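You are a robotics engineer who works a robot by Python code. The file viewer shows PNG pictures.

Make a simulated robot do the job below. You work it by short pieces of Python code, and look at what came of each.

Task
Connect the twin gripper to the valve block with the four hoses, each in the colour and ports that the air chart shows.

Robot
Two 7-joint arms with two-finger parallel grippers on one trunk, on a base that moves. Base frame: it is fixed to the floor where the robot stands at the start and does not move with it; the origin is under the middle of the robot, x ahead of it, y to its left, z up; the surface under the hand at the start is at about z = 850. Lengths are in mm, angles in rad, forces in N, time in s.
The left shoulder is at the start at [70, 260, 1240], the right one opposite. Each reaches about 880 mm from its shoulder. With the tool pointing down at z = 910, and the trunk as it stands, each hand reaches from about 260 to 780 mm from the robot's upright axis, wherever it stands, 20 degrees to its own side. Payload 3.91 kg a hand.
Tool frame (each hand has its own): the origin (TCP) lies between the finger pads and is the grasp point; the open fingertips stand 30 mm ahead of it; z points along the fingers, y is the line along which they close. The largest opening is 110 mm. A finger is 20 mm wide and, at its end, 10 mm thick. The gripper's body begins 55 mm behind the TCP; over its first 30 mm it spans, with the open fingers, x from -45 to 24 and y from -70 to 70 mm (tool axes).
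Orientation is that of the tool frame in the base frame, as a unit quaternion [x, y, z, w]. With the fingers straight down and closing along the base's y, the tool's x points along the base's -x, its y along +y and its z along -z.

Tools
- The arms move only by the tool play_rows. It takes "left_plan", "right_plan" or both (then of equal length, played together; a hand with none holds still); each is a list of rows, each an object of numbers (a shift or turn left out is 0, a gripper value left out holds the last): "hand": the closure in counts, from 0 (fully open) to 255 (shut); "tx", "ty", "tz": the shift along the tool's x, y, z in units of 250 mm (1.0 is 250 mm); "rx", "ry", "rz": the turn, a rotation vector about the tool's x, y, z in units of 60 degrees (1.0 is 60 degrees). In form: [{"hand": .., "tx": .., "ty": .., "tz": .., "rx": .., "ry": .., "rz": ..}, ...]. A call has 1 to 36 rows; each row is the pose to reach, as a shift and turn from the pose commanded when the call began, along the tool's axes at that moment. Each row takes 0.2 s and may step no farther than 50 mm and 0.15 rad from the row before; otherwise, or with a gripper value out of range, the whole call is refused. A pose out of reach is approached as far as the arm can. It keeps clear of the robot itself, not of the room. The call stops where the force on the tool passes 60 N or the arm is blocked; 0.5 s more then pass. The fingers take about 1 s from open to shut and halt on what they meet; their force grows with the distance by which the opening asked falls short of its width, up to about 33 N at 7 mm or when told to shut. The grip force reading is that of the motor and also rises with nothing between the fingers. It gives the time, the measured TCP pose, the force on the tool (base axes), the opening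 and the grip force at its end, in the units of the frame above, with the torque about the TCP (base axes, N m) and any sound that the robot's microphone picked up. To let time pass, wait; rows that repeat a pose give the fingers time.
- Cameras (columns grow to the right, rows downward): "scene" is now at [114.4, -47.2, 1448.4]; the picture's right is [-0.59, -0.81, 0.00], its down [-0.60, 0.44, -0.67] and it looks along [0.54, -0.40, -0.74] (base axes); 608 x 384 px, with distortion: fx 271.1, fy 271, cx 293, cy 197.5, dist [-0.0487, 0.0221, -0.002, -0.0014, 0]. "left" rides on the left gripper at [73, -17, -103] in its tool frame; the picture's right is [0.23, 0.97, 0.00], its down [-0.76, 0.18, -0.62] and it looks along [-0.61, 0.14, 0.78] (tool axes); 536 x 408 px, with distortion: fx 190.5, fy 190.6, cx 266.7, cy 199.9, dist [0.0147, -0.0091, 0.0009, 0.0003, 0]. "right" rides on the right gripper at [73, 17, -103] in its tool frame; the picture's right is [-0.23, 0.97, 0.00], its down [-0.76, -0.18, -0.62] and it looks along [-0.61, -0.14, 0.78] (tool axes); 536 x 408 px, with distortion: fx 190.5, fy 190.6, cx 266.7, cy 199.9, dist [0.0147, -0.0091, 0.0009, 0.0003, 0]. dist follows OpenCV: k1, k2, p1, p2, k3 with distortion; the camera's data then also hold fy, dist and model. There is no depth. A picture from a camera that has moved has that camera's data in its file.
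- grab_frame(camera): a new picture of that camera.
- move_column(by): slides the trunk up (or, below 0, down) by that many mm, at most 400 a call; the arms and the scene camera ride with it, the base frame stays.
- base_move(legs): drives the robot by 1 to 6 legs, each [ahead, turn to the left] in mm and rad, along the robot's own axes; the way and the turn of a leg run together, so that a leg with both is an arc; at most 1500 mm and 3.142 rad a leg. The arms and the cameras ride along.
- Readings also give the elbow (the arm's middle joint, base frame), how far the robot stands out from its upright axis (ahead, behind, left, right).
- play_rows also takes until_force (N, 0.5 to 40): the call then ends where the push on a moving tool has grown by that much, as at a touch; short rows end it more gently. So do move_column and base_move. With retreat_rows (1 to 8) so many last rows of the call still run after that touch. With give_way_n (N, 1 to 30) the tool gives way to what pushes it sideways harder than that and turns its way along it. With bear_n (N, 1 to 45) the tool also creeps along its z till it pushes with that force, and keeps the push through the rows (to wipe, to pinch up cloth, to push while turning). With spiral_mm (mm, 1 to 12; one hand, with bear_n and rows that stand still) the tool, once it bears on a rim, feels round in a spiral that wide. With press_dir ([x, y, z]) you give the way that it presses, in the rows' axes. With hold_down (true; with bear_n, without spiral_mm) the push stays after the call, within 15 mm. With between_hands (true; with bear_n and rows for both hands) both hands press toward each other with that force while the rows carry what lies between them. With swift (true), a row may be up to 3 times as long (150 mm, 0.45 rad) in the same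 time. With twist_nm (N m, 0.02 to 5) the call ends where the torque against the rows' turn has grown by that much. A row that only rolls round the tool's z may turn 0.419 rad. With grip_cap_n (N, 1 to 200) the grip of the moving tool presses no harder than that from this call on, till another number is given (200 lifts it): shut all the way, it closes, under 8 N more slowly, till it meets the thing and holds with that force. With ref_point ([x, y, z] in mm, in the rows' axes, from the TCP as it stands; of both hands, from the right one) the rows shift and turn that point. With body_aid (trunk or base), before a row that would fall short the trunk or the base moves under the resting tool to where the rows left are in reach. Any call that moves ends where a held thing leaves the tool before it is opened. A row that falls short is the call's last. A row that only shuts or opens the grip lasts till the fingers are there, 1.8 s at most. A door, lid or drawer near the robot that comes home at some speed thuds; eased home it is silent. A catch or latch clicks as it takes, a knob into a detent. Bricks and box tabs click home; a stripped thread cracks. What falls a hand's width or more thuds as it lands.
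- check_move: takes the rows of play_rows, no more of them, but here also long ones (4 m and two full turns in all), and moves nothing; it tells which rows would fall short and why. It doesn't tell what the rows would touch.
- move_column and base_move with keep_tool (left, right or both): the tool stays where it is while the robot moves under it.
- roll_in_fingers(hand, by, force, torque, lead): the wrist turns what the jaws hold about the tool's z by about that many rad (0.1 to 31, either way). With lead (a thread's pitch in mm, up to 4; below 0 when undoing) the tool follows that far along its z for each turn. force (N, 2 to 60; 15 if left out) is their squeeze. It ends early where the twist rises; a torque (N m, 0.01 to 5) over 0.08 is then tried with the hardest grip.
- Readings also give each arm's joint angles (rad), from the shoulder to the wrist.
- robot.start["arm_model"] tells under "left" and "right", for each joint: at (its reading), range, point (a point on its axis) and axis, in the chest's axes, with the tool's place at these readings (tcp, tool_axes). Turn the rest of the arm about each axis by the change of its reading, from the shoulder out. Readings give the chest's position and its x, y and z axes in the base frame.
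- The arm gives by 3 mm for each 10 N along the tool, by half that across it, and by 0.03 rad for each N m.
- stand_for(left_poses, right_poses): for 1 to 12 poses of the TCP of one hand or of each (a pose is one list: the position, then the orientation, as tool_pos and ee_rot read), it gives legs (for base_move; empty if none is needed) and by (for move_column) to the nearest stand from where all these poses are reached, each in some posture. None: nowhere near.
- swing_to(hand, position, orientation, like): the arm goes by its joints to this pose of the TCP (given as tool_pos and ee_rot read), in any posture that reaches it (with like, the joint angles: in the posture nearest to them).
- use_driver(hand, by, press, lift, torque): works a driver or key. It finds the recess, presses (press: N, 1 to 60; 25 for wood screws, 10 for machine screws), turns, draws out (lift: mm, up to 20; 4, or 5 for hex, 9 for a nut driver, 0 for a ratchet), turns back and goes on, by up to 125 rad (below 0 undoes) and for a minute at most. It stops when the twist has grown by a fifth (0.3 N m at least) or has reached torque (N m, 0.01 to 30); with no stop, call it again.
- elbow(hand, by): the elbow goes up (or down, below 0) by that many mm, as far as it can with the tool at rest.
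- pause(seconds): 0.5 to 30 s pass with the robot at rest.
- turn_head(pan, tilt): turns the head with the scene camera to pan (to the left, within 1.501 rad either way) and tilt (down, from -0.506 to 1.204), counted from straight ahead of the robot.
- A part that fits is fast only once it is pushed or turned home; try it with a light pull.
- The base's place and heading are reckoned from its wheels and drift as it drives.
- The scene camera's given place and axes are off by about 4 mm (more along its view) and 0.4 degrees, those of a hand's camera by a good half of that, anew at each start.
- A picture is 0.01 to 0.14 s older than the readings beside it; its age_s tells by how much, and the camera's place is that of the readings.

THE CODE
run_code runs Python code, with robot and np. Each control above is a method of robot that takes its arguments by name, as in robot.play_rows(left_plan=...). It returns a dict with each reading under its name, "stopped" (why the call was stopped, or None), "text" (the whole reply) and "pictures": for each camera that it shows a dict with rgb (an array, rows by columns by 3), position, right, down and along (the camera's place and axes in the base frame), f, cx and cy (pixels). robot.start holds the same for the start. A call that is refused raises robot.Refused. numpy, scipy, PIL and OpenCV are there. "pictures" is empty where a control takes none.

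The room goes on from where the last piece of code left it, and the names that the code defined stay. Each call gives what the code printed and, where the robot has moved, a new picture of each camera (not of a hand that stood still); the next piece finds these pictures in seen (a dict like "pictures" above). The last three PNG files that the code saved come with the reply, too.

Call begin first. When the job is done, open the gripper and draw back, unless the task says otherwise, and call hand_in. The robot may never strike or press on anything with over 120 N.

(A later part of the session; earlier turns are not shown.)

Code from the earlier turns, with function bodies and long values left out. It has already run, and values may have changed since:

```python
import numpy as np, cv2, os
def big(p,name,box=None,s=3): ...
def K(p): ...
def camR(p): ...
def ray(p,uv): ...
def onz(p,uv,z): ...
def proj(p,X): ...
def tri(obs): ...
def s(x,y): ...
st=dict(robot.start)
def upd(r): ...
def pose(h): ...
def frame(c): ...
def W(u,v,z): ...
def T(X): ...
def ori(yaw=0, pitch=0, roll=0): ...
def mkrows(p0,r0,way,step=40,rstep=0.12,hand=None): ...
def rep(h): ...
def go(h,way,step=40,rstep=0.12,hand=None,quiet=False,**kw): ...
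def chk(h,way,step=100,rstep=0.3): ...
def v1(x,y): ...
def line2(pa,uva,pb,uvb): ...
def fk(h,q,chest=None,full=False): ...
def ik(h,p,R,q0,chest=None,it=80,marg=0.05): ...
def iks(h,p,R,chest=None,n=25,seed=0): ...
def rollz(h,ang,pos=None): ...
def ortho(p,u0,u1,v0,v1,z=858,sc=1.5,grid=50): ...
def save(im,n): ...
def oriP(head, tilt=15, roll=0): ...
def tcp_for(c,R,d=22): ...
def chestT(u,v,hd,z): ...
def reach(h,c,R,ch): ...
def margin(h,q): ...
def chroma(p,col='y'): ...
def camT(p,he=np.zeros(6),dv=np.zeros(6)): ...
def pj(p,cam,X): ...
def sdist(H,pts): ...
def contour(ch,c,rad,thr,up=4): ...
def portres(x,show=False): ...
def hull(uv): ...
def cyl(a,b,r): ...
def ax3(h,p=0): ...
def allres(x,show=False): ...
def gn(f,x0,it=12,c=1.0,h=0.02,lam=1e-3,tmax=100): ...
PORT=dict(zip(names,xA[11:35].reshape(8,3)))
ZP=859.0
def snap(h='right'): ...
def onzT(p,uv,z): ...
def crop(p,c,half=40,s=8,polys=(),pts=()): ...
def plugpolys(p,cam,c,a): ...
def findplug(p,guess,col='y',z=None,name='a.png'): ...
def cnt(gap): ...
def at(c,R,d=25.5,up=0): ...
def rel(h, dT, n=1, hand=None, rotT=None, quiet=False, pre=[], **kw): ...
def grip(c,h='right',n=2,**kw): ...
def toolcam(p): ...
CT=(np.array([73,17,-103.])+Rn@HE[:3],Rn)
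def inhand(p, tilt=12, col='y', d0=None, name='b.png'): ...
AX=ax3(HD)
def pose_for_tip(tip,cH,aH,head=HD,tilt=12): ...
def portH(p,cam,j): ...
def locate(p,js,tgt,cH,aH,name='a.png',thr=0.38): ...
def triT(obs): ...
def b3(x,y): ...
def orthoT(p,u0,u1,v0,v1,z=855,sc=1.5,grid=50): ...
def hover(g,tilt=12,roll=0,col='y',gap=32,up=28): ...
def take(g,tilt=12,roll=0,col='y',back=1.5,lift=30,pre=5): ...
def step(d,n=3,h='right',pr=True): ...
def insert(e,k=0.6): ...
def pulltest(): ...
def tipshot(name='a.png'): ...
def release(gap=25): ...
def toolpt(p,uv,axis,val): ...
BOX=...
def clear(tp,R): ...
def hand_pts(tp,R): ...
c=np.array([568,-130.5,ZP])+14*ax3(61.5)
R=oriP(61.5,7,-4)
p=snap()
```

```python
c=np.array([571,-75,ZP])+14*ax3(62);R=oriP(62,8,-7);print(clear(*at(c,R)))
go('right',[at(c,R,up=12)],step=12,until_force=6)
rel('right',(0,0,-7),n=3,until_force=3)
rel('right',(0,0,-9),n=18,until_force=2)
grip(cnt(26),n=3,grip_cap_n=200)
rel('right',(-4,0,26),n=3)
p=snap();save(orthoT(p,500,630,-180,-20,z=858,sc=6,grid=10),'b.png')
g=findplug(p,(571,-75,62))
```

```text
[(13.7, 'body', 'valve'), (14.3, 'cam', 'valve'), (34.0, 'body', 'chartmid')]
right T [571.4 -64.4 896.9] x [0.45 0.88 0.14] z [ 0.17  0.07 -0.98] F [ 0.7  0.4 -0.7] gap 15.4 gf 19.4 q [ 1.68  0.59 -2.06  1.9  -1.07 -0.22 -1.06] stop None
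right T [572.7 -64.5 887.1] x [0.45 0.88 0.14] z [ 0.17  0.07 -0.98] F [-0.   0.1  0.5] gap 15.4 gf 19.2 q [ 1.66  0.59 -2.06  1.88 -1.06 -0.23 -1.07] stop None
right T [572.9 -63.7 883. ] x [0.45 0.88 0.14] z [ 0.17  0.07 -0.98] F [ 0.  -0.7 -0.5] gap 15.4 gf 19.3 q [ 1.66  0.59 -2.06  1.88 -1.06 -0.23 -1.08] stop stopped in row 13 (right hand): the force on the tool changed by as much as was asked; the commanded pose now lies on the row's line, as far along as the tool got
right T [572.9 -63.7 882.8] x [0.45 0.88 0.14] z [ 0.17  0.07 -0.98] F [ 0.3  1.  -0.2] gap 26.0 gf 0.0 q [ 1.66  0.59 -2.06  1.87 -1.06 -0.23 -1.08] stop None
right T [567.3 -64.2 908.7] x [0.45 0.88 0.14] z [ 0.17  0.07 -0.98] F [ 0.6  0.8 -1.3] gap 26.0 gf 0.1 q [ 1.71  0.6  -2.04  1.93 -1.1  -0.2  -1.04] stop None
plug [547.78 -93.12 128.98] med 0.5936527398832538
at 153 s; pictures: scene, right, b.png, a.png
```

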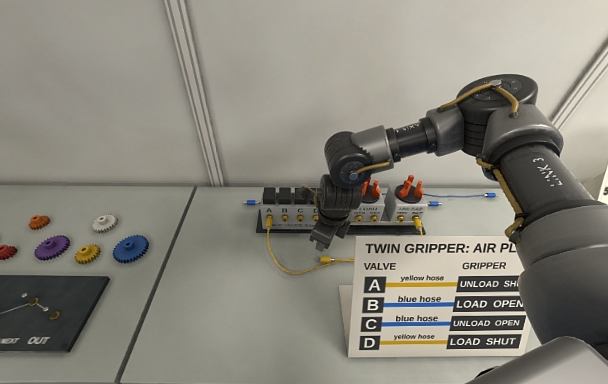

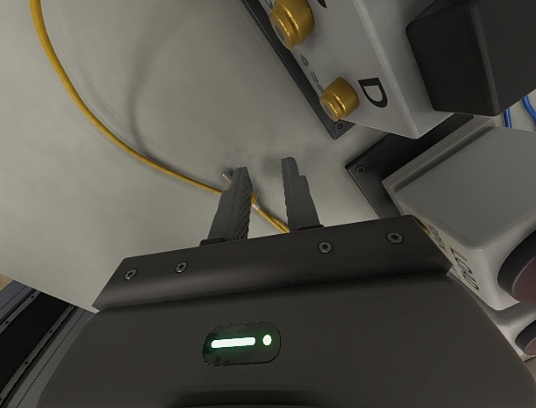

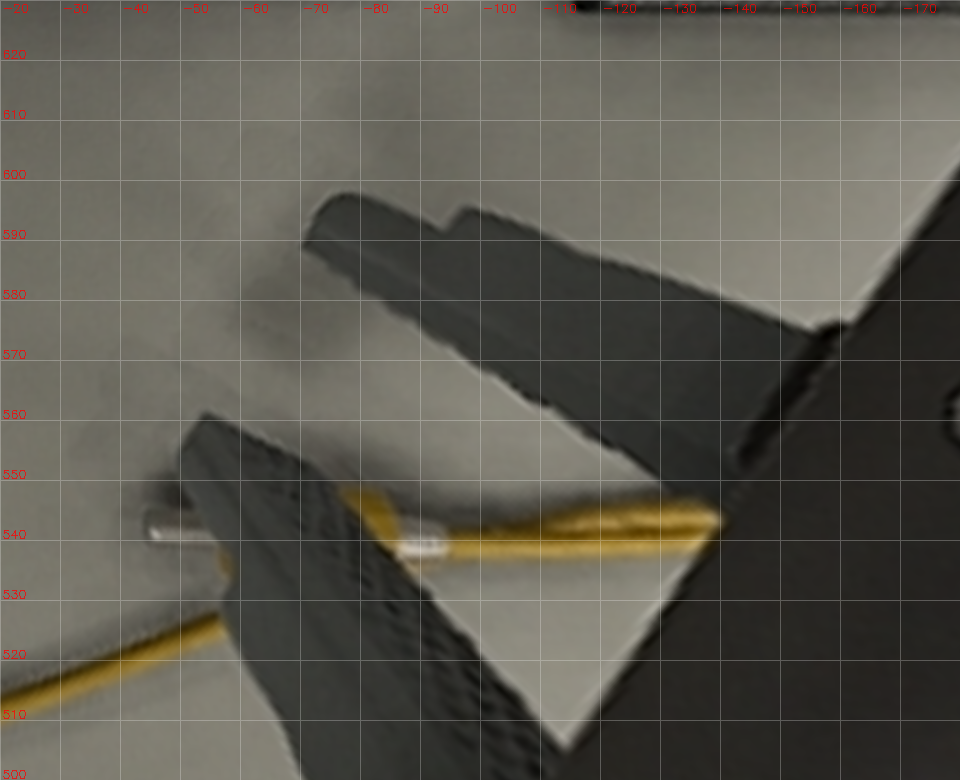

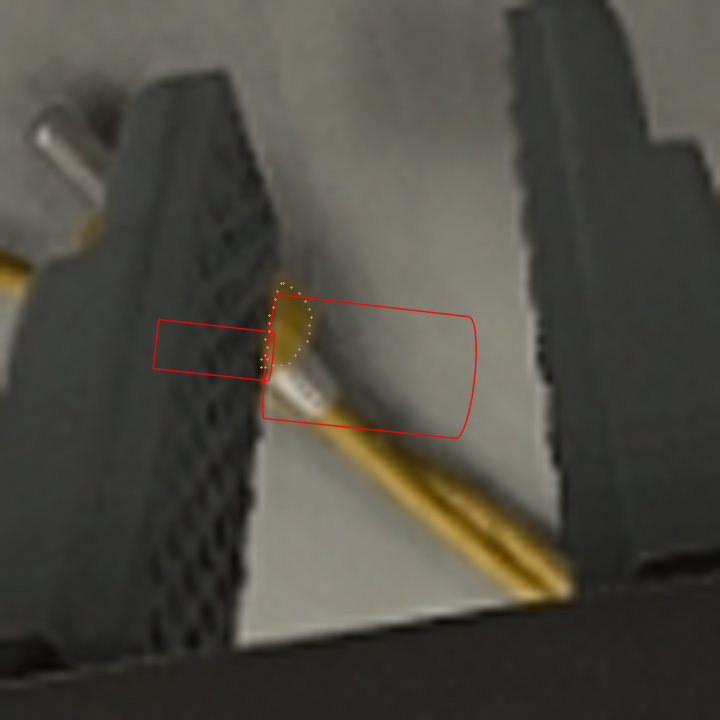

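```python
R=oriP(87,0);c=np.array([541,-70,ZP])+4*ax3(87);print(clear(*at(c,R)))
go('right',[at(c,R,up=30)],step=12,hand=cnt(27))
p=snap();save(orthoT(p,490,600,-130,-10,z=858,sc=7,grid=10),'b.png')
```

```text
[(33.9, 'body', 'chartmid'), (37.6, 'body', 'valve'), (41.4, 'body', 'charttop')]
right T [542.9 -65.9 916.3] x [ 0.05  1.   -0.  ] z [-0. -0. -1.] F [ 0.6 -0.4 -0.3] gap 26.0 gf 0.0 q [ 1.74  0.55 -2.06  1.89 -1.15  0.02 -1.45] stop None
at 154 s; pictures: scene, right, b.png
```

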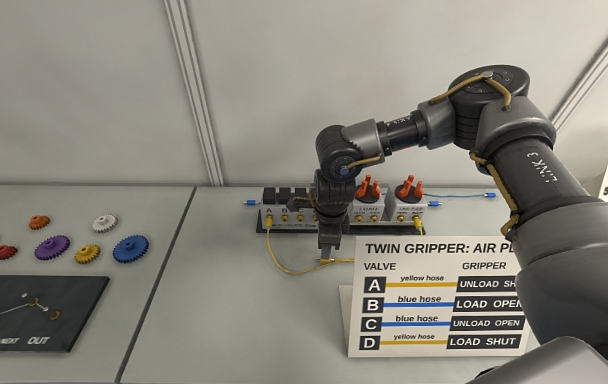

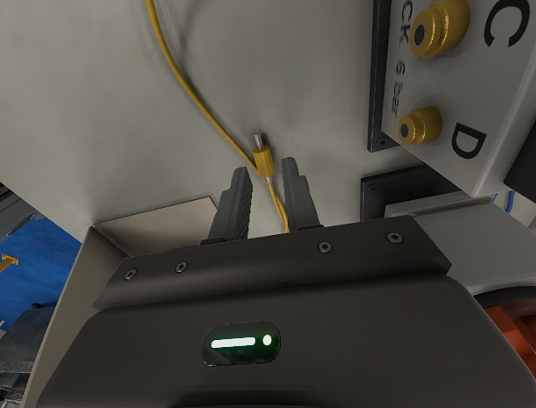

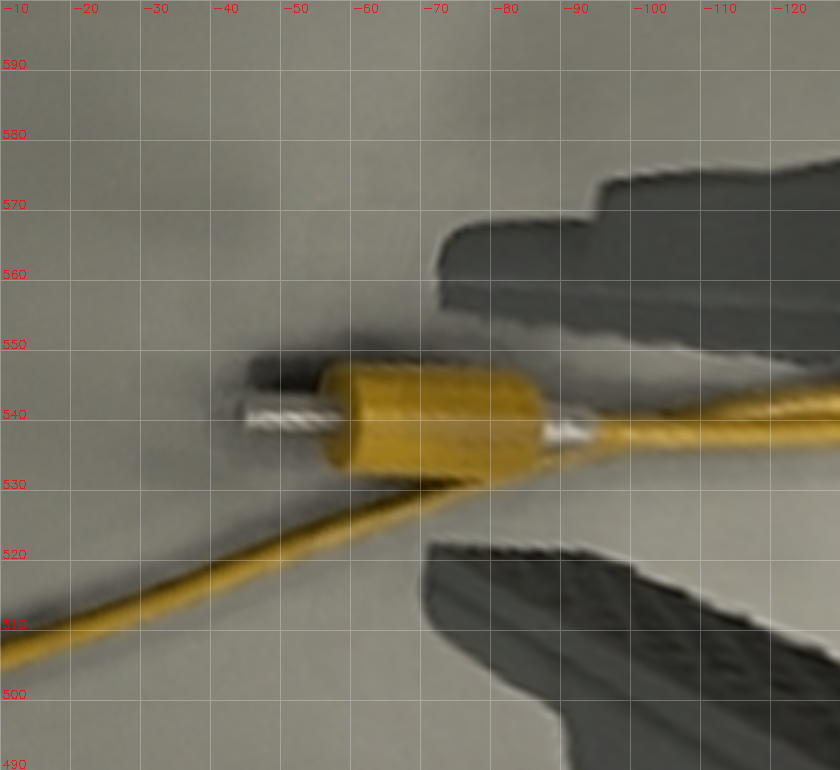

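```python
rel('right',(-2.3,-1,-24),n=5,until_force=4)
rel('right',(0,0,-10),n=20,until_force=2)
rel('right',(0,0,0.7))
grip(255,n=3,grip_cap_n=20)
rel('right',(0,0,14),n=3)
p=snap();save(crop(p,(265,170),45,8),'a.png')
```

```text
right T [539.9 -67.  892.1] x [ 0.05  1.   -0.01] z [-0.   -0.01 -1.  ] F [0.7 0.4 0.2] gap 26.0 gf 0.1 q [ 1.69  0.54 -2.07  1.87 -1.13 -0.02 -1.46] stop None
right T [540.  -67.7 884.2] x [ 0.05  1.   -0.01] z [-0.   -0.01 -1.  ] F [ 0.2 -0.5 -0.4] gap 26.0 gf 0.1 q [ 1.69  0.53 -2.1   1.86 -1.1  -0.02 -1.46] stop stopped in row 18 (right hand): the force on the tool changed by as much as was asked; the commanded pose now lies on the row's line, as far along as the tool got
right T [540.  -67.5 884.1] x [ 0.05  1.   -0.01] z [-0.   -0.01 -1.  ] F [ 0.  -0.7  1. ] gap 26.0 gf 0.1 q [ 1.69  0.53 -2.1   1.86 -1.1  -0.02 -1.46] stop None
right T [540.  -67.2 884.2] x [ 0.05  1.   -0.01] z [-0.01 -0.01 -1.  ] F [-0.4  0.7  0.9] gap 15.1 gf 18.0 q [ 1.69  0.53 -2.1   1.86 -1.1  -0.02 -1.46] stop None
right T [541.2 -66.8 897.7] x [ 0.05  1.   -0.01] z [-0.   -0.01 -1.  ] F [ 0.8 -0.2  0.3] gap 15.1 gf 18.3 q [ 1.72  0.54 -2.08  1.88 -1.12 -0.   -1.45] stop None
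at 162 s; pictures: scene, right, a.png
```

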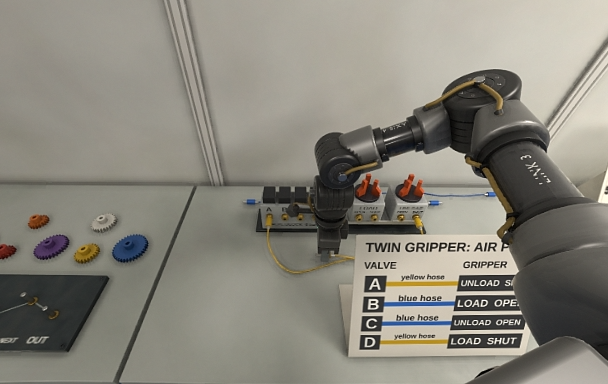

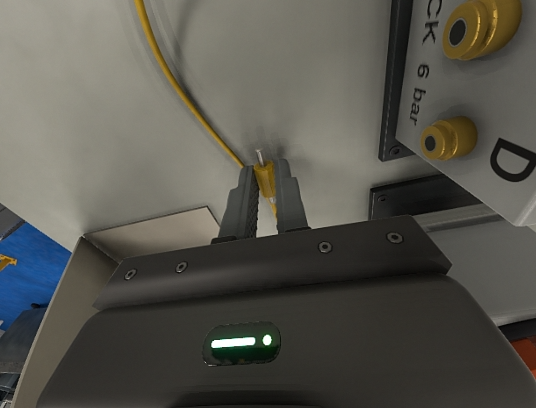

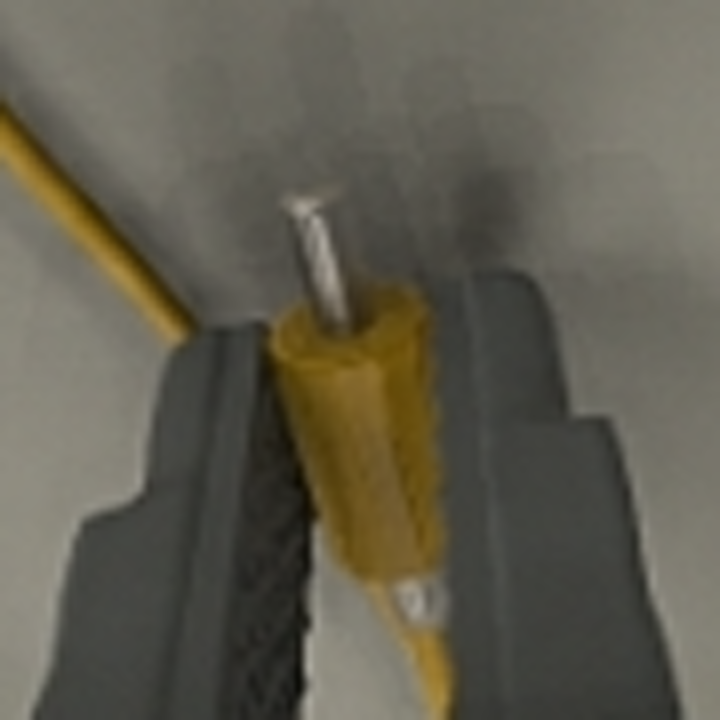

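```python
hd=80;cc=np.array([564,-35,ZP]);R=oriP(hd,0);c=cc+4*ax3(hd);print(clear(*at(c,R)),clear(*at(cc,oriP(hd,12))))
go('right',[at(c,R,up=12)],step=10,until_force=6)
rel('right',(0,0,-7),n=3,until_force=3)
rel('right',(0,0,-9),n=18,until_force=2)
p=snap();save(crop(p,(265,170),60,6),'a.png')
grip(cnt(20.5),n=3,grip_cap_n=200)
p=snap();save(crop(p,(265,170),60,6),'b.png')
```

```text
[(12.0, 'body', 'valve'), (16.9, 'cam', 'valve'), (55.8, 'wrist', 'valve')] [(15.7, 'body', 'valve'), (26.9, 'cam', 'valve'), (43.5, 'body', 'load')]
right T [563.9 -31.1 897.5] x [0.17 0.98 0.  ] z [ 0.  0. -1.] F [ 0.6 -0.8 -0.3] gap 15.1 gf 19.0 q [ 1.7   0.45 -2.05  1.73 -1.13  0.04 -1.38] stop None
right T [563.6 -30.7 889.9] x [0.17 0.98 0.  ] z [ 0.  0. -1.] F [-0.1  0.7  0.2] gap 15.1 gf 18.5 q [ 1.68  0.45 -2.06  1.72 -1.12  0.04 -1.38] stop None
right T [563.8 -30.8 883.7] x [0.17 0.98 0.  ] z [ 0.  0. -1.] F [-0.1  0.5  0. ] gap 15.1 gf 18.5 q [ 1.67  0.45 -2.06  1.71 -1.11  0.03 -1.39] stop stopped in row 15 (right hand): the force on the tool changed by as much as was asked; the commanded pose now lies on the row's line, as far along as the tool got
right T [563.9 -30.6 883.5] x [0.17 0.98 0.  ] z [ 0.  0. -1.] F [0.4 0.8 0.3] gap 19.6 gf 0.0 q [ 1.67  0.44 -2.06  1.71 -1.11  0.03 -1.39] stop None
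at 170 s; pictures: scene, right, a.png, b.png
```

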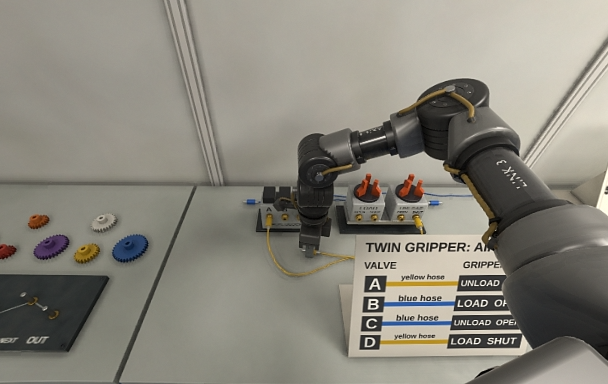

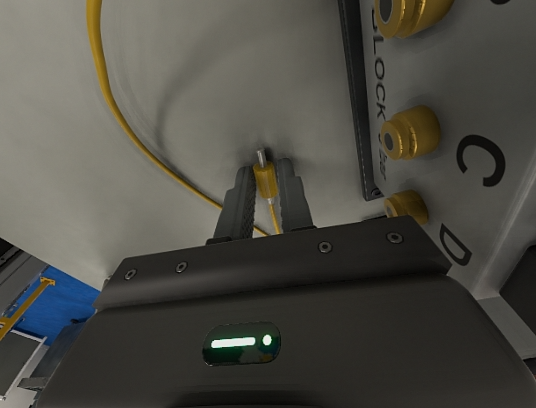

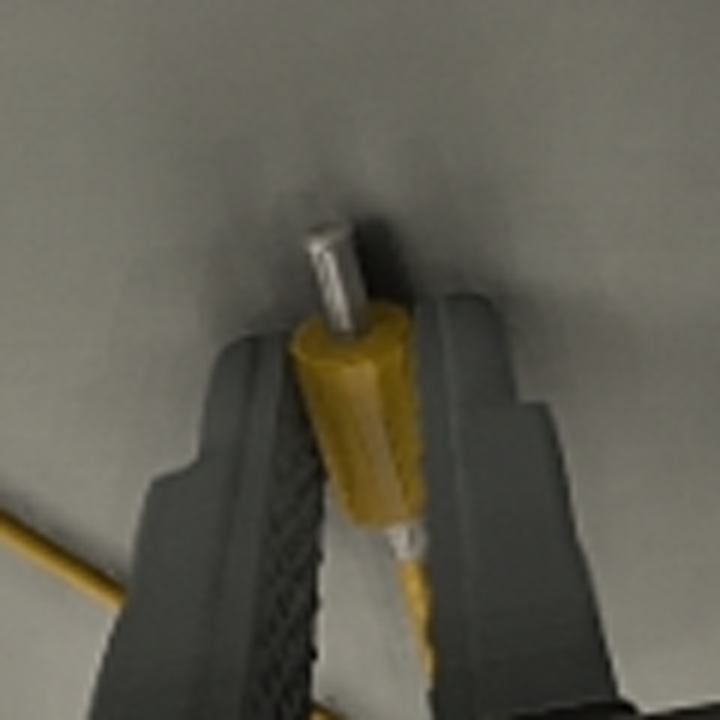

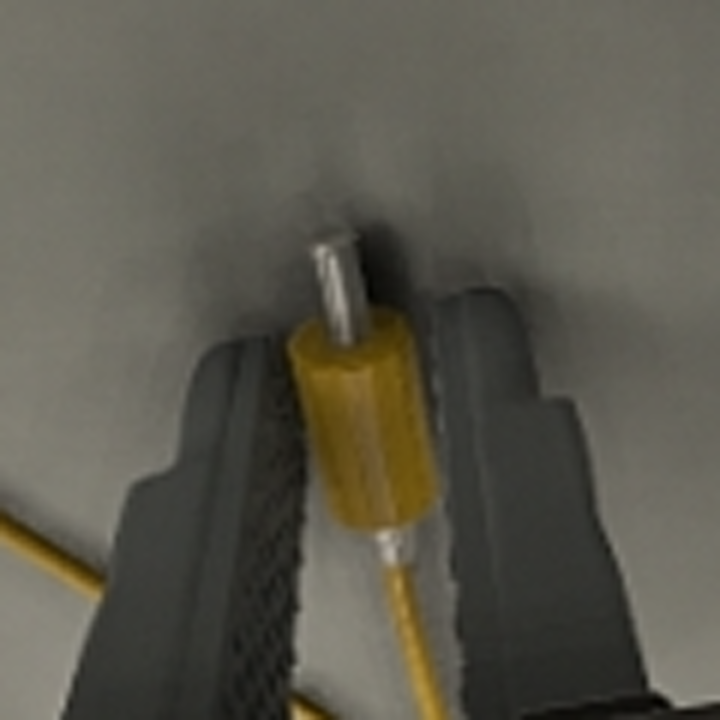

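```python
g=findplug(p,(564,-35,80),name='c.png')
c=np.array([563.3,g[1],ZP])-2.5*ax3(80);R=oriP(80,12)
go('right',[at(c,R,up=0.5)],step=3,rstep=0.04,until_force=4)
rel('right',(0,0,-7),n=14,until_force=2.5)
rel('right',(0,0,0.7),quiet=True)
grip(255,n=3)
rel('right',(0,0,25),n=3)
p=snap();cH,aH=inhand(p)
assert 13<st['right_finger_gap']<17
pt,R=pose_for_tip(PORT['D']-AX*8,cH,aH)
go('right',[(W(560,-42,935),oriP(55,12)),(pt-W(15,0,0),R),(pt,R)],step=12,rstep=0.08)
p=snap();e,a=locate(p,['B','C','D','LO'],'D',cH,aH)
```

```text
plug [562.99 -33.72  78.44] med 0.3836944379293641
right T [563.6 -41.8 884.3] x [0.17 0.96 0.21] z [ 0.03  0.21 -0.98] F [-0.   0.1  0.7] gap 19.6 gf 0.1 q [ 1.64  0.63 -2.02  1.84 -0.95 -0.08 -1.47] stop None
right T [560.8 -42.7 879.9] x [0.17 0.96 0.21] z [ 0.03  0.21 -0.98] F [-0.6 -0.  -0.9] gap 19.5 gf 0.1 q [ 1.63  0.63 -2.02  1.83 -0.95 -0.08 -1.47] stop stopped in row 11 (right hand): the force on the tool changed by as much as was asked; the commanded pose now lies on the row's line, as far along as the tool got
right T [561.1 -42.7 881.6] x [0.17 0.96 0.21] z [ 0.03  0.21 -0.98] F [ 0.5 -0.3 -0.2] gap 14.3 gf 33.1 q [ 1.63  0.63 -2.02  1.84 -0.95 -0.08 -1.47] stop None
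right T [560.9 -41.7 906.1] x [0.17 0.96 0.21] z [ 0.03  0.21 -0.98] F [-0.6 -0.3 -0.2] gap 14.3 gf 33.2 q [ 1.68  0.64 -2.    1.87 -0.99 -0.05 -1.44] stop None
inhand [ 7.84 -0.29  0.1 ] [ 2.61 -0.29 25.4 ] med 0.708942730554071
right T [587.7 -49.  936.7] x [ 0.98 -0.01  0.21] z [ 0.21 -0.01 -0.98] F [-0.8  0.4  0. ] gap 14.3 gf 33.3 q [ 1.74  0.51 -1.99  1.86 -1.23 -0.17  0.09] stop None
cam corr [ 0.4  -0.69 -0.26 -0.18 -0.03 -0.25] | port-tip [ 6.17  1.34 -1.83] axis [ 1.   -0.01  0.01] n 4
at 182 s; pictures: scene, right, c.png, b.png, a.png
```

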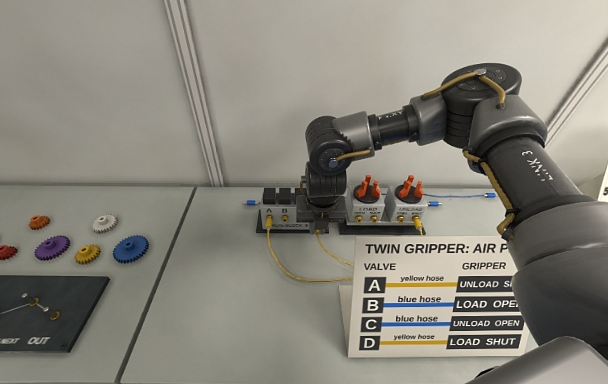

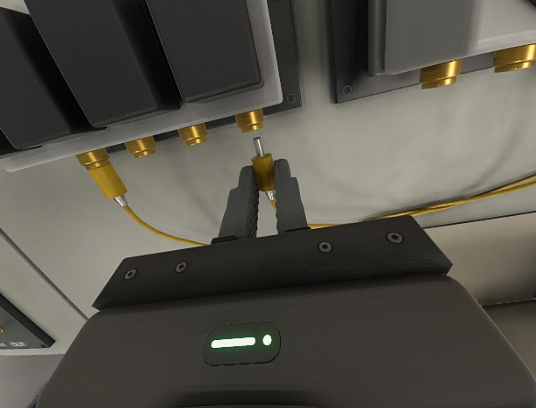

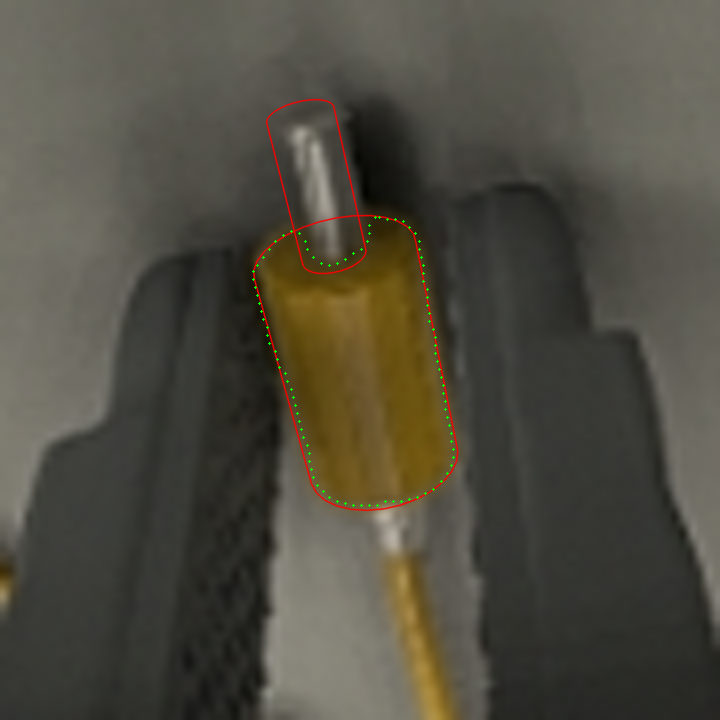

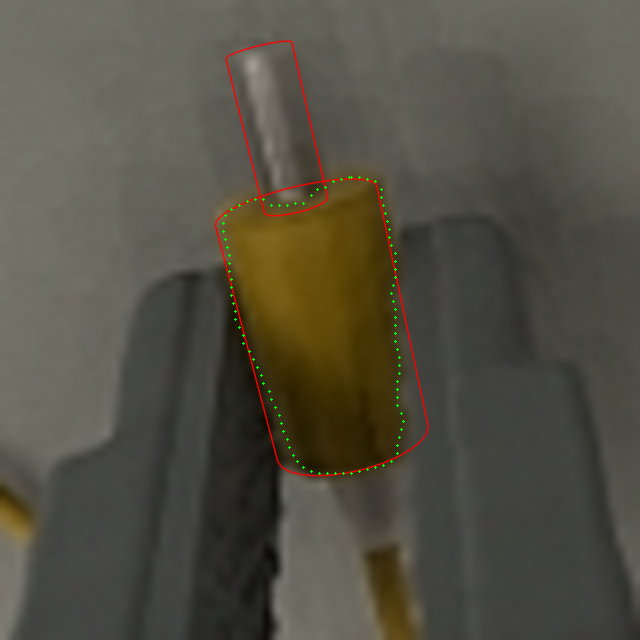

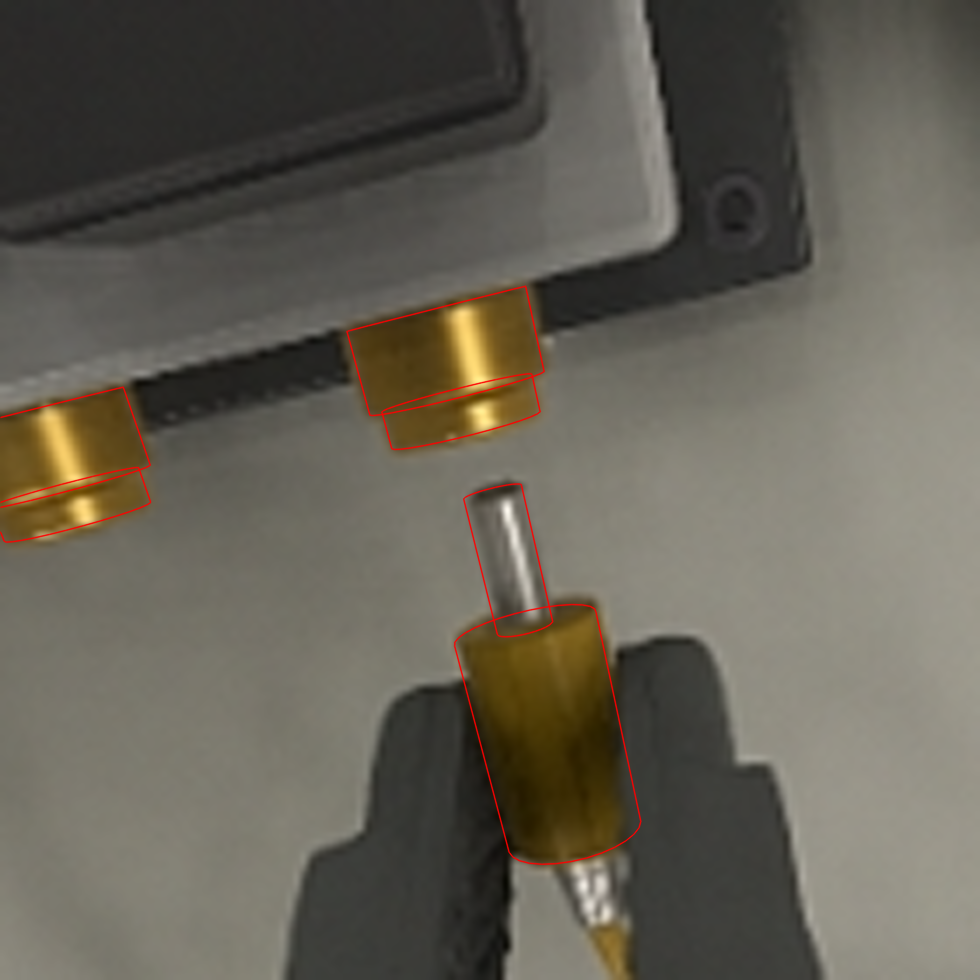

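```python
rel('right',(0,e[1],e[2]*0.8),n=2)
p=snap();e,a=locate(p,['B','C','D','LO'],'D',cH,aH,name='b.png')
ok=insert(e,0.8);print(ok)
if ok: print(pulltest())
tipshot()
```

```text
right T [587.9 -45.6 935.2] x [ 0.98 -0.01  0.21] z [ 0.21 -0.01 -0.98] F [ 0.7 -0.1  0. ] gap 14.3 gf 33.0 q [ 1.74  0.51 -1.99  1.85 -1.23 -0.17  0.09] stop None
cam corr [ 0.5  -0.86  0.98 -0.06 -0.09 -0.41] | port-tip [ 6.   -0.09 -1.03] axis [ 1.   -0.01  0.01] n 4
cmd -0.7 dep 0.4 [ 0.2 -0.2 -0. ] 
cmd 0.6 dep -0.2 [-0.9  0.2  0.2] 
cmd 1.9 dep 0.2 [-3.9 -0.1  0.1] 
cmd 3.2 dep 0.3 [-4.1 -0.2  0.6] 
cmd 4.5 dep 0.2 [-6.8 -1.3  2.1] 
cmd 5.8 dep 4.0 [-5.  -1.   3.4] 
cmd 7.1 dep 4.2 [-3.  -0.5  2.3] 
cmd 8.4 dep 8.0 [-3.6  1.1  0.4] 
cmd 9.7 dep 8.8 [-5.4  1.   0.1] 
cmd 11.0 dep 8.2 [-7.6  1.2  1.7] 
cmd 12.3 dep 8.5 [-8.3 -0.3  1.9] 
cmd 13.6 dep 9.9 [-10.2  -0.4  -0.3] 
cmd 14.9 dep 9.1 [-12.   -1.    1.7] 
cmd 16.2 dep 13.2 [-9.4 -0.5 -0.2] ['heard: snap']
cmd 17.5 dep 14.8 [-10.3  -0.4  -0.1] ['heard: snap']
cmd 18.8 dep 14.9 [-10.9  -0.2  -0.3] ['heard: snap']
cmd 20.1 dep 15.0 [-14.9   0.9  -0.5] ['heard: snap']
True
pull [ 5.7  2.8 -1.8] moved -0.6
True
at 201 s; pictures: scene, right, b.png, a.png
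```

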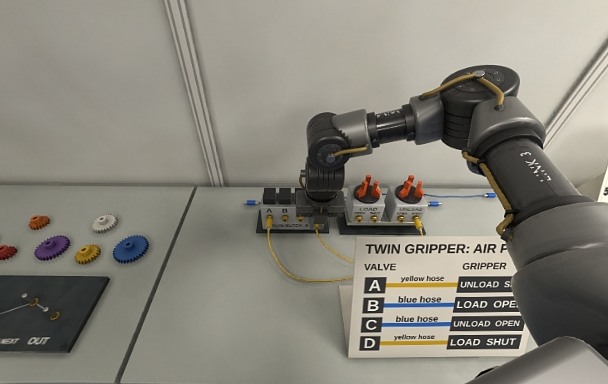

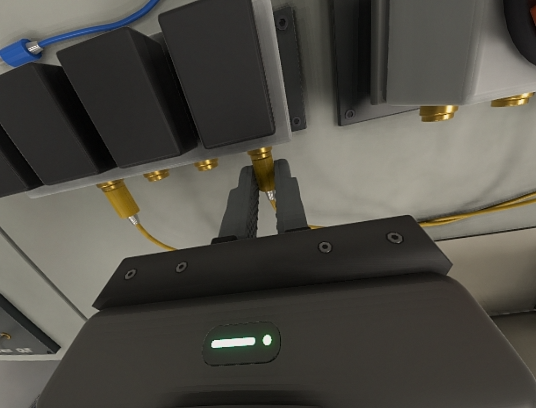

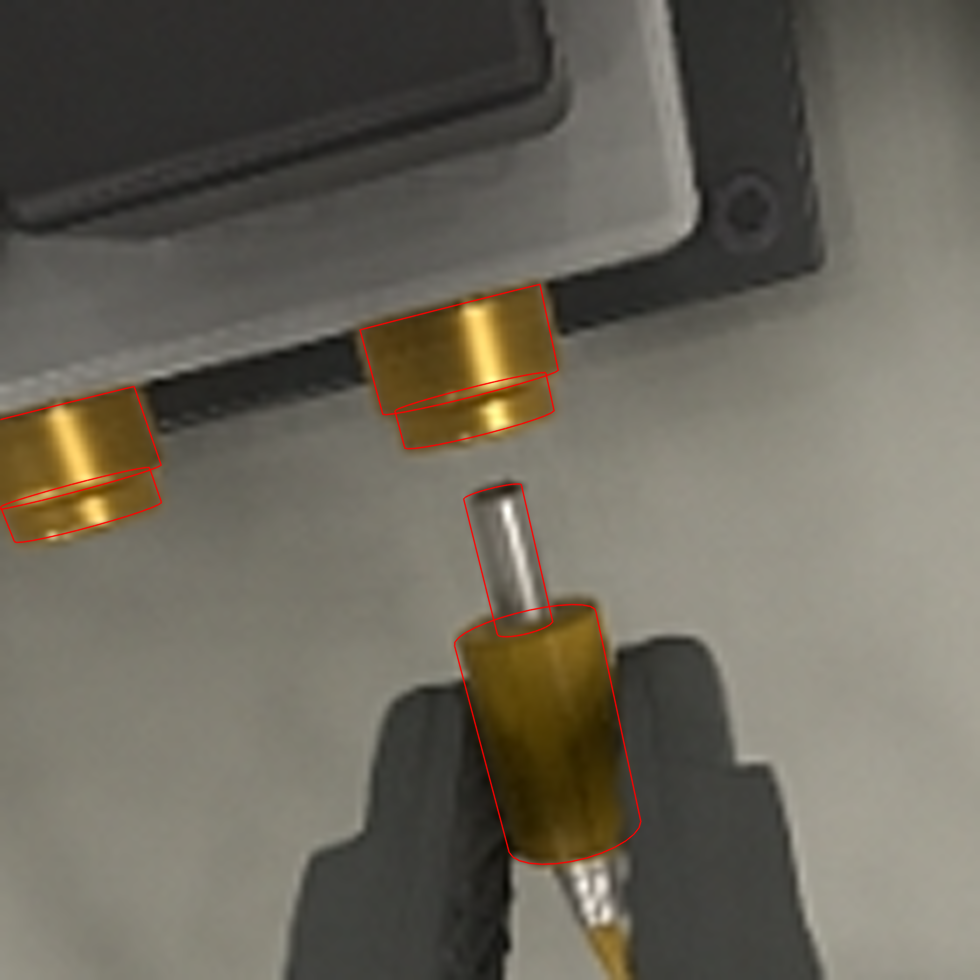

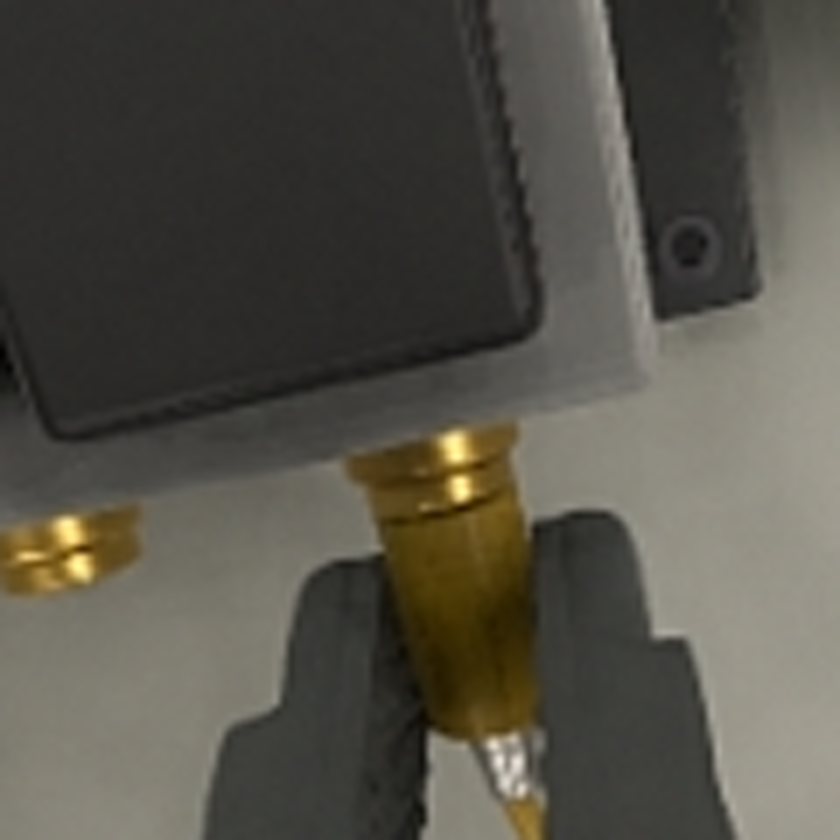

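```python
release()
go('right',[(W(580,-120,1000),oriP(0,15)),(W(580,-300,1000),oriP(0,15))])
p1=snap()
go('right',[(W(585,-420,1000),oriP(-45,12)),(W(570,-540,980),oriP(-80,12))],hand=cnt(32))
p=snap();print(T(st['right_elbow']))
save(np.vstack([orthoT(p1,430,700,-700,100,sc=1.6),orthoT(p,430,850,-700,100,sc=1.6)]),'a.png')
```

```text
right T [606.8 -48.6 936.4] x [ 0.98 -0.    0.22] z [ 0.22 -0.   -0.98] F [-0.2 -0.1  0.3] gap 24.5 gf 0.0 q [ 1.73  0.51 -1.99  1.78 -1.22 -0.15  0.01] stop None
right T [590.2 -48.5 980. ] x [ 0.98 -0.01  0.21] z [ 0.21 -0.   -0.98] F [ 0.1  0.3 -0.4] gap 24.5 gf 0.0 q [ 1.85  0.51 -2.01  1.87 -1.23 -0.07  0.11] stop None
right T [ 583.  -298.6 1000.7] x [0.97 0.01 0.26] z [ 0.26 -0.   -0.97] F [ 0.1  0.3 -0.5] gap 24.5 gf 0.1 q [ 2.04  1.21 -2.11  2.09 -1.3  -0.15 -0.41] stop None
right T [ 569.5 -542.4  979.8] x [ 0.17 -0.96  0.21] z [ 0.04 -0.21 -0.98] F [ 0.8 -0.7  0.1] gap 31.7 gf 0.2 q [ 2.36  1.42 -2.5   1.54 -1.48 -0.09  0.23] stop None
[ 337.39 -551.42 1271.7 ]
at 209 s; pictures: scene, right, a.png
```

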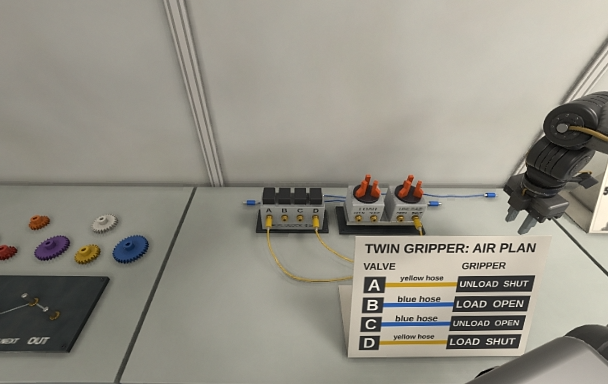

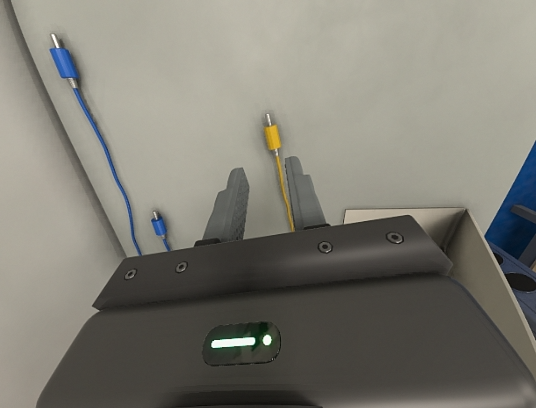

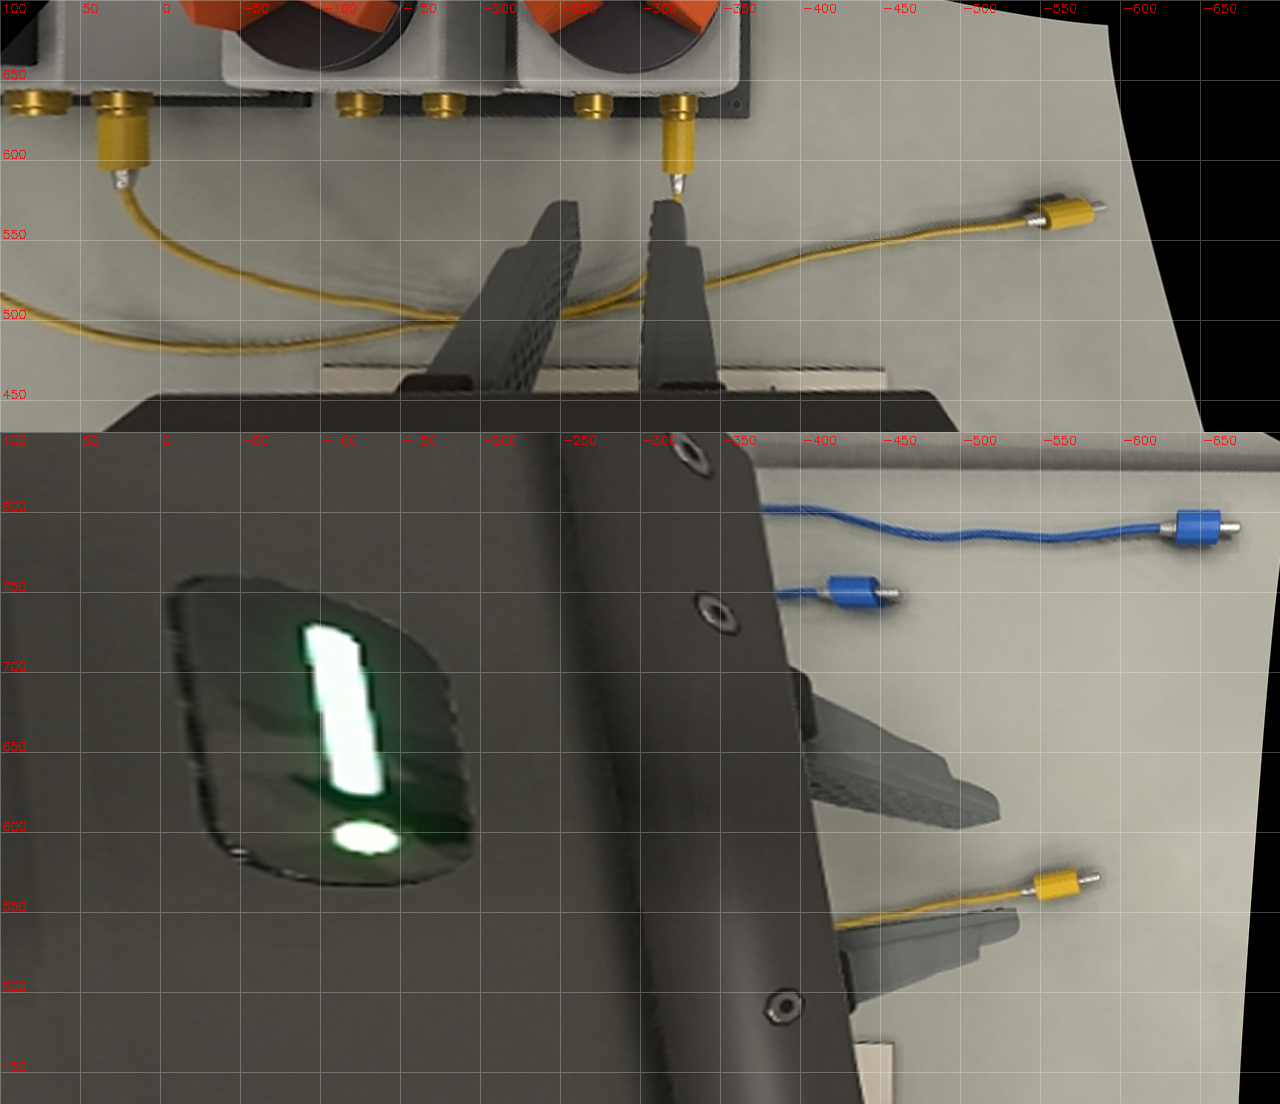

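```python
g=findplug(p,(567,-560,-80))
chk('right',[at((g[0],g[1],ZP),oriP(g[2],12))],step=30)
g=hover(g)
print(T(st['right_elbow']))
```

```text
plug [ 567.19 -561.49  -78.71] med 0.29000258734819795
every row is in reach
right T [ 568.2 -554.8  911.2] x [ 0.19 -0.96  0.21] z [ 0.05 -0.2  -0.98] F [-0.4 -0.1  0.2] gap 31.7 gf 0.1 q [ 2.14  1.43 -2.49  1.5  -1.26 -0.11  0.18] stop None
plug [ 565.65 -561.59  -78.44] med 0.24519063389267615
[ 341.65 -550.6  1248.5 ]
at 210 s; pictures: scene, right, a.png
```

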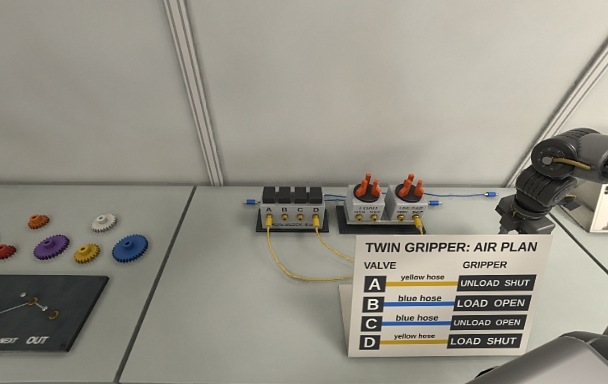

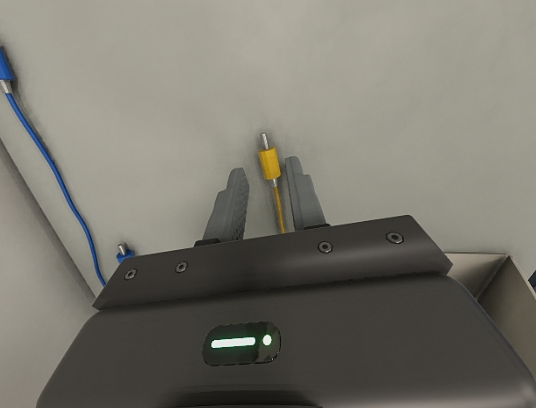

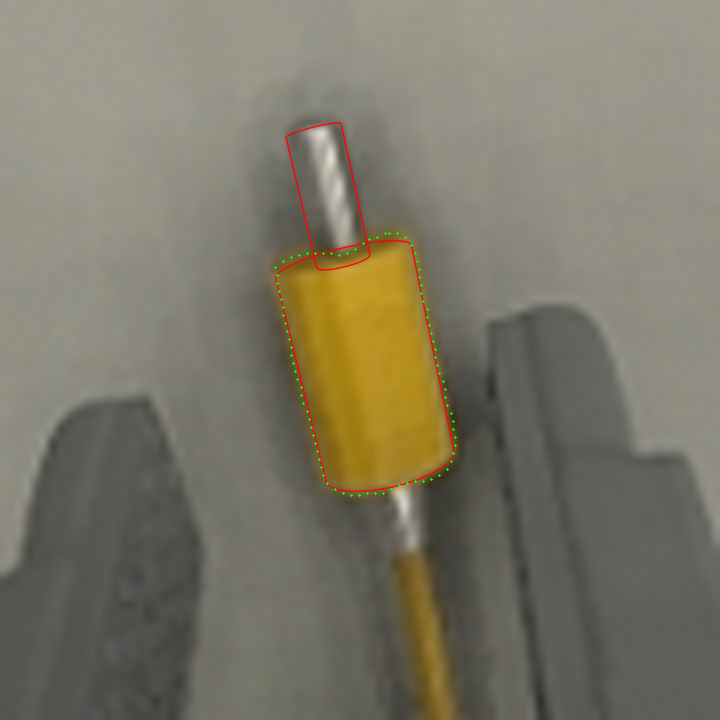

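```python
cH,aH=take(g,back=2.5)
assert 13<st['right_finger_gap']<17
go('right',[(W(570,-500,950),oriP(-65,12)),(W(575,-400,975),oriP(-25,12)),(W(578,-320,978),oriP(0,12)),(W(578,-260,975),oriP(0,12))],step=20,rstep=0.08,until_force=5)
p=snap()
```

```text
right T [ 562. -554.  889.] x [ 0.2  -0.96  0.2 ] z [ 0.04 -0.2  -0.98] F [-0.9  0.7  0.2] gap 31.7 gf 0.0 q [ 2.04  1.43 -2.44  1.49 -1.2  -0.11  0.18] stop None
right T [ 561.8 -554.3  881.6] x [ 0.2  -0.96  0.2 ] z [ 0.04 -0.2  -0.98] F [0.1 0.4 1.6] gap 31.5 gf 0.0 q [ 1.79  1.45 -2.17  1.47 -1.22 -0.14  0.15] stop stopped in row 21 (right hand): the force on the tool changed by as much as was asked; the commanded pose now lies on the row's line, as far along as the tool got
right T [ 562.1 -554.5  881.8] x [ 0.2  -0.96  0.2 ] z [ 0.04 -0.2  -0.98] F [ 0.1 -0.6  0.7] gap 14.5 gf 33.1 q [ 1.79  1.45 -2.17  1.47 -1.23 -0.14  0.15] stop None
right T [ 561.8 -554.5  912.5] x [ 0.2  -0.96  0.2 ] z [ 0.04 -0.2  -0.98] F [-0.5  0.2 -0.3] gap 14.5 gf 33.0 q [ 1.86  1.48 -2.11  1.49 -1.35 -0.15  0.14] stop None
inhand [7.33 0.29 0.13] [ 2.11  0.29 25.29] med 0.34382560072575075
right T [ 578.1 -258.2  972.8] x [ 0.98 -0.    0.21] z [ 0.21 -0.01 -0.98] F [ 0.   0.  -0.2] gap 14.5 gf 32.5 q [ 1.89  1.1  -2.    2.08 -1.32 -0.15 -0.29] stop None
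at 232 s; pictures: scene, right, b.png
```

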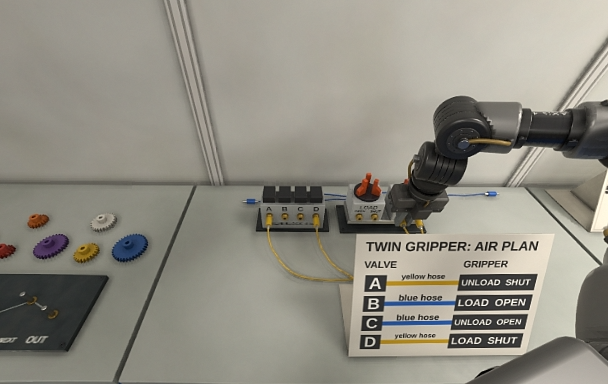

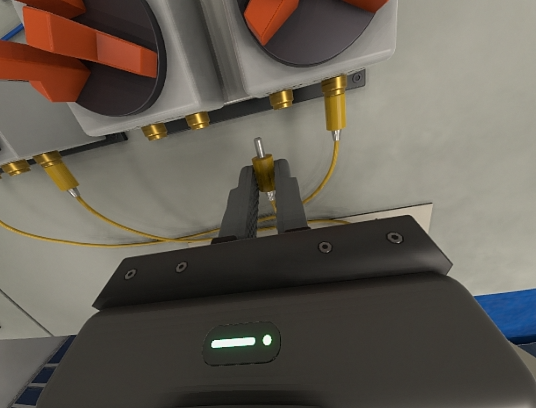

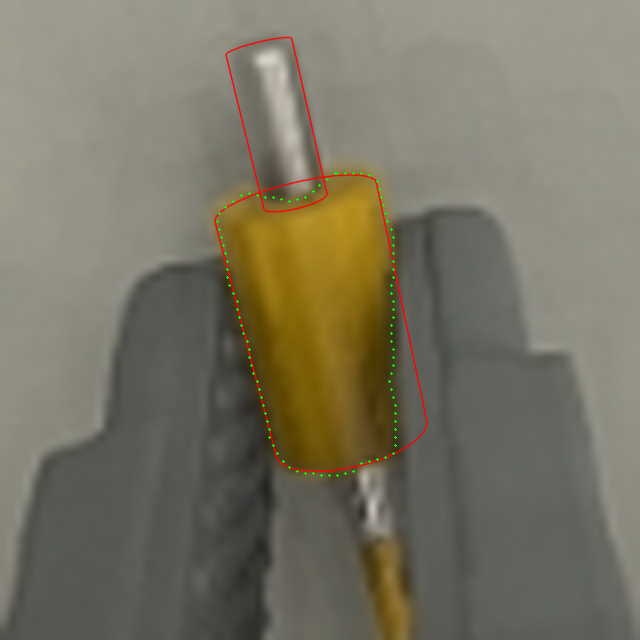

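```python
pt,R=pose_for_tip(PORT['LS']-AX*8,cH,aH)
go('right',[(pt-W(8,0,-10),R),(pt,R)],step=12,until_force=5)
p=snap();e,a=locate(p,['LO','LS','UO'],'LS',cH,aH)
```

```text
right T [ 586.5 -206.3  936.5] x [ 0.98 -0.    0.21] z [ 0.21 -0.   -0.98] F [0.1 0.6 0. ] gap 14.5 gf 33.5 q [ 1.78  0.95 -2.02  2.02 -1.23 -0.21 -0.2 ] stop None
cam corr [ 0.1   0.05 -0.13 -0.    0.83 -0.25] | port-tip [ 7.24  0.32 -1.03] axis [ 1.   -0.01 -0.01] n 3
at 235 s; pictures: scene, right, a.png
```

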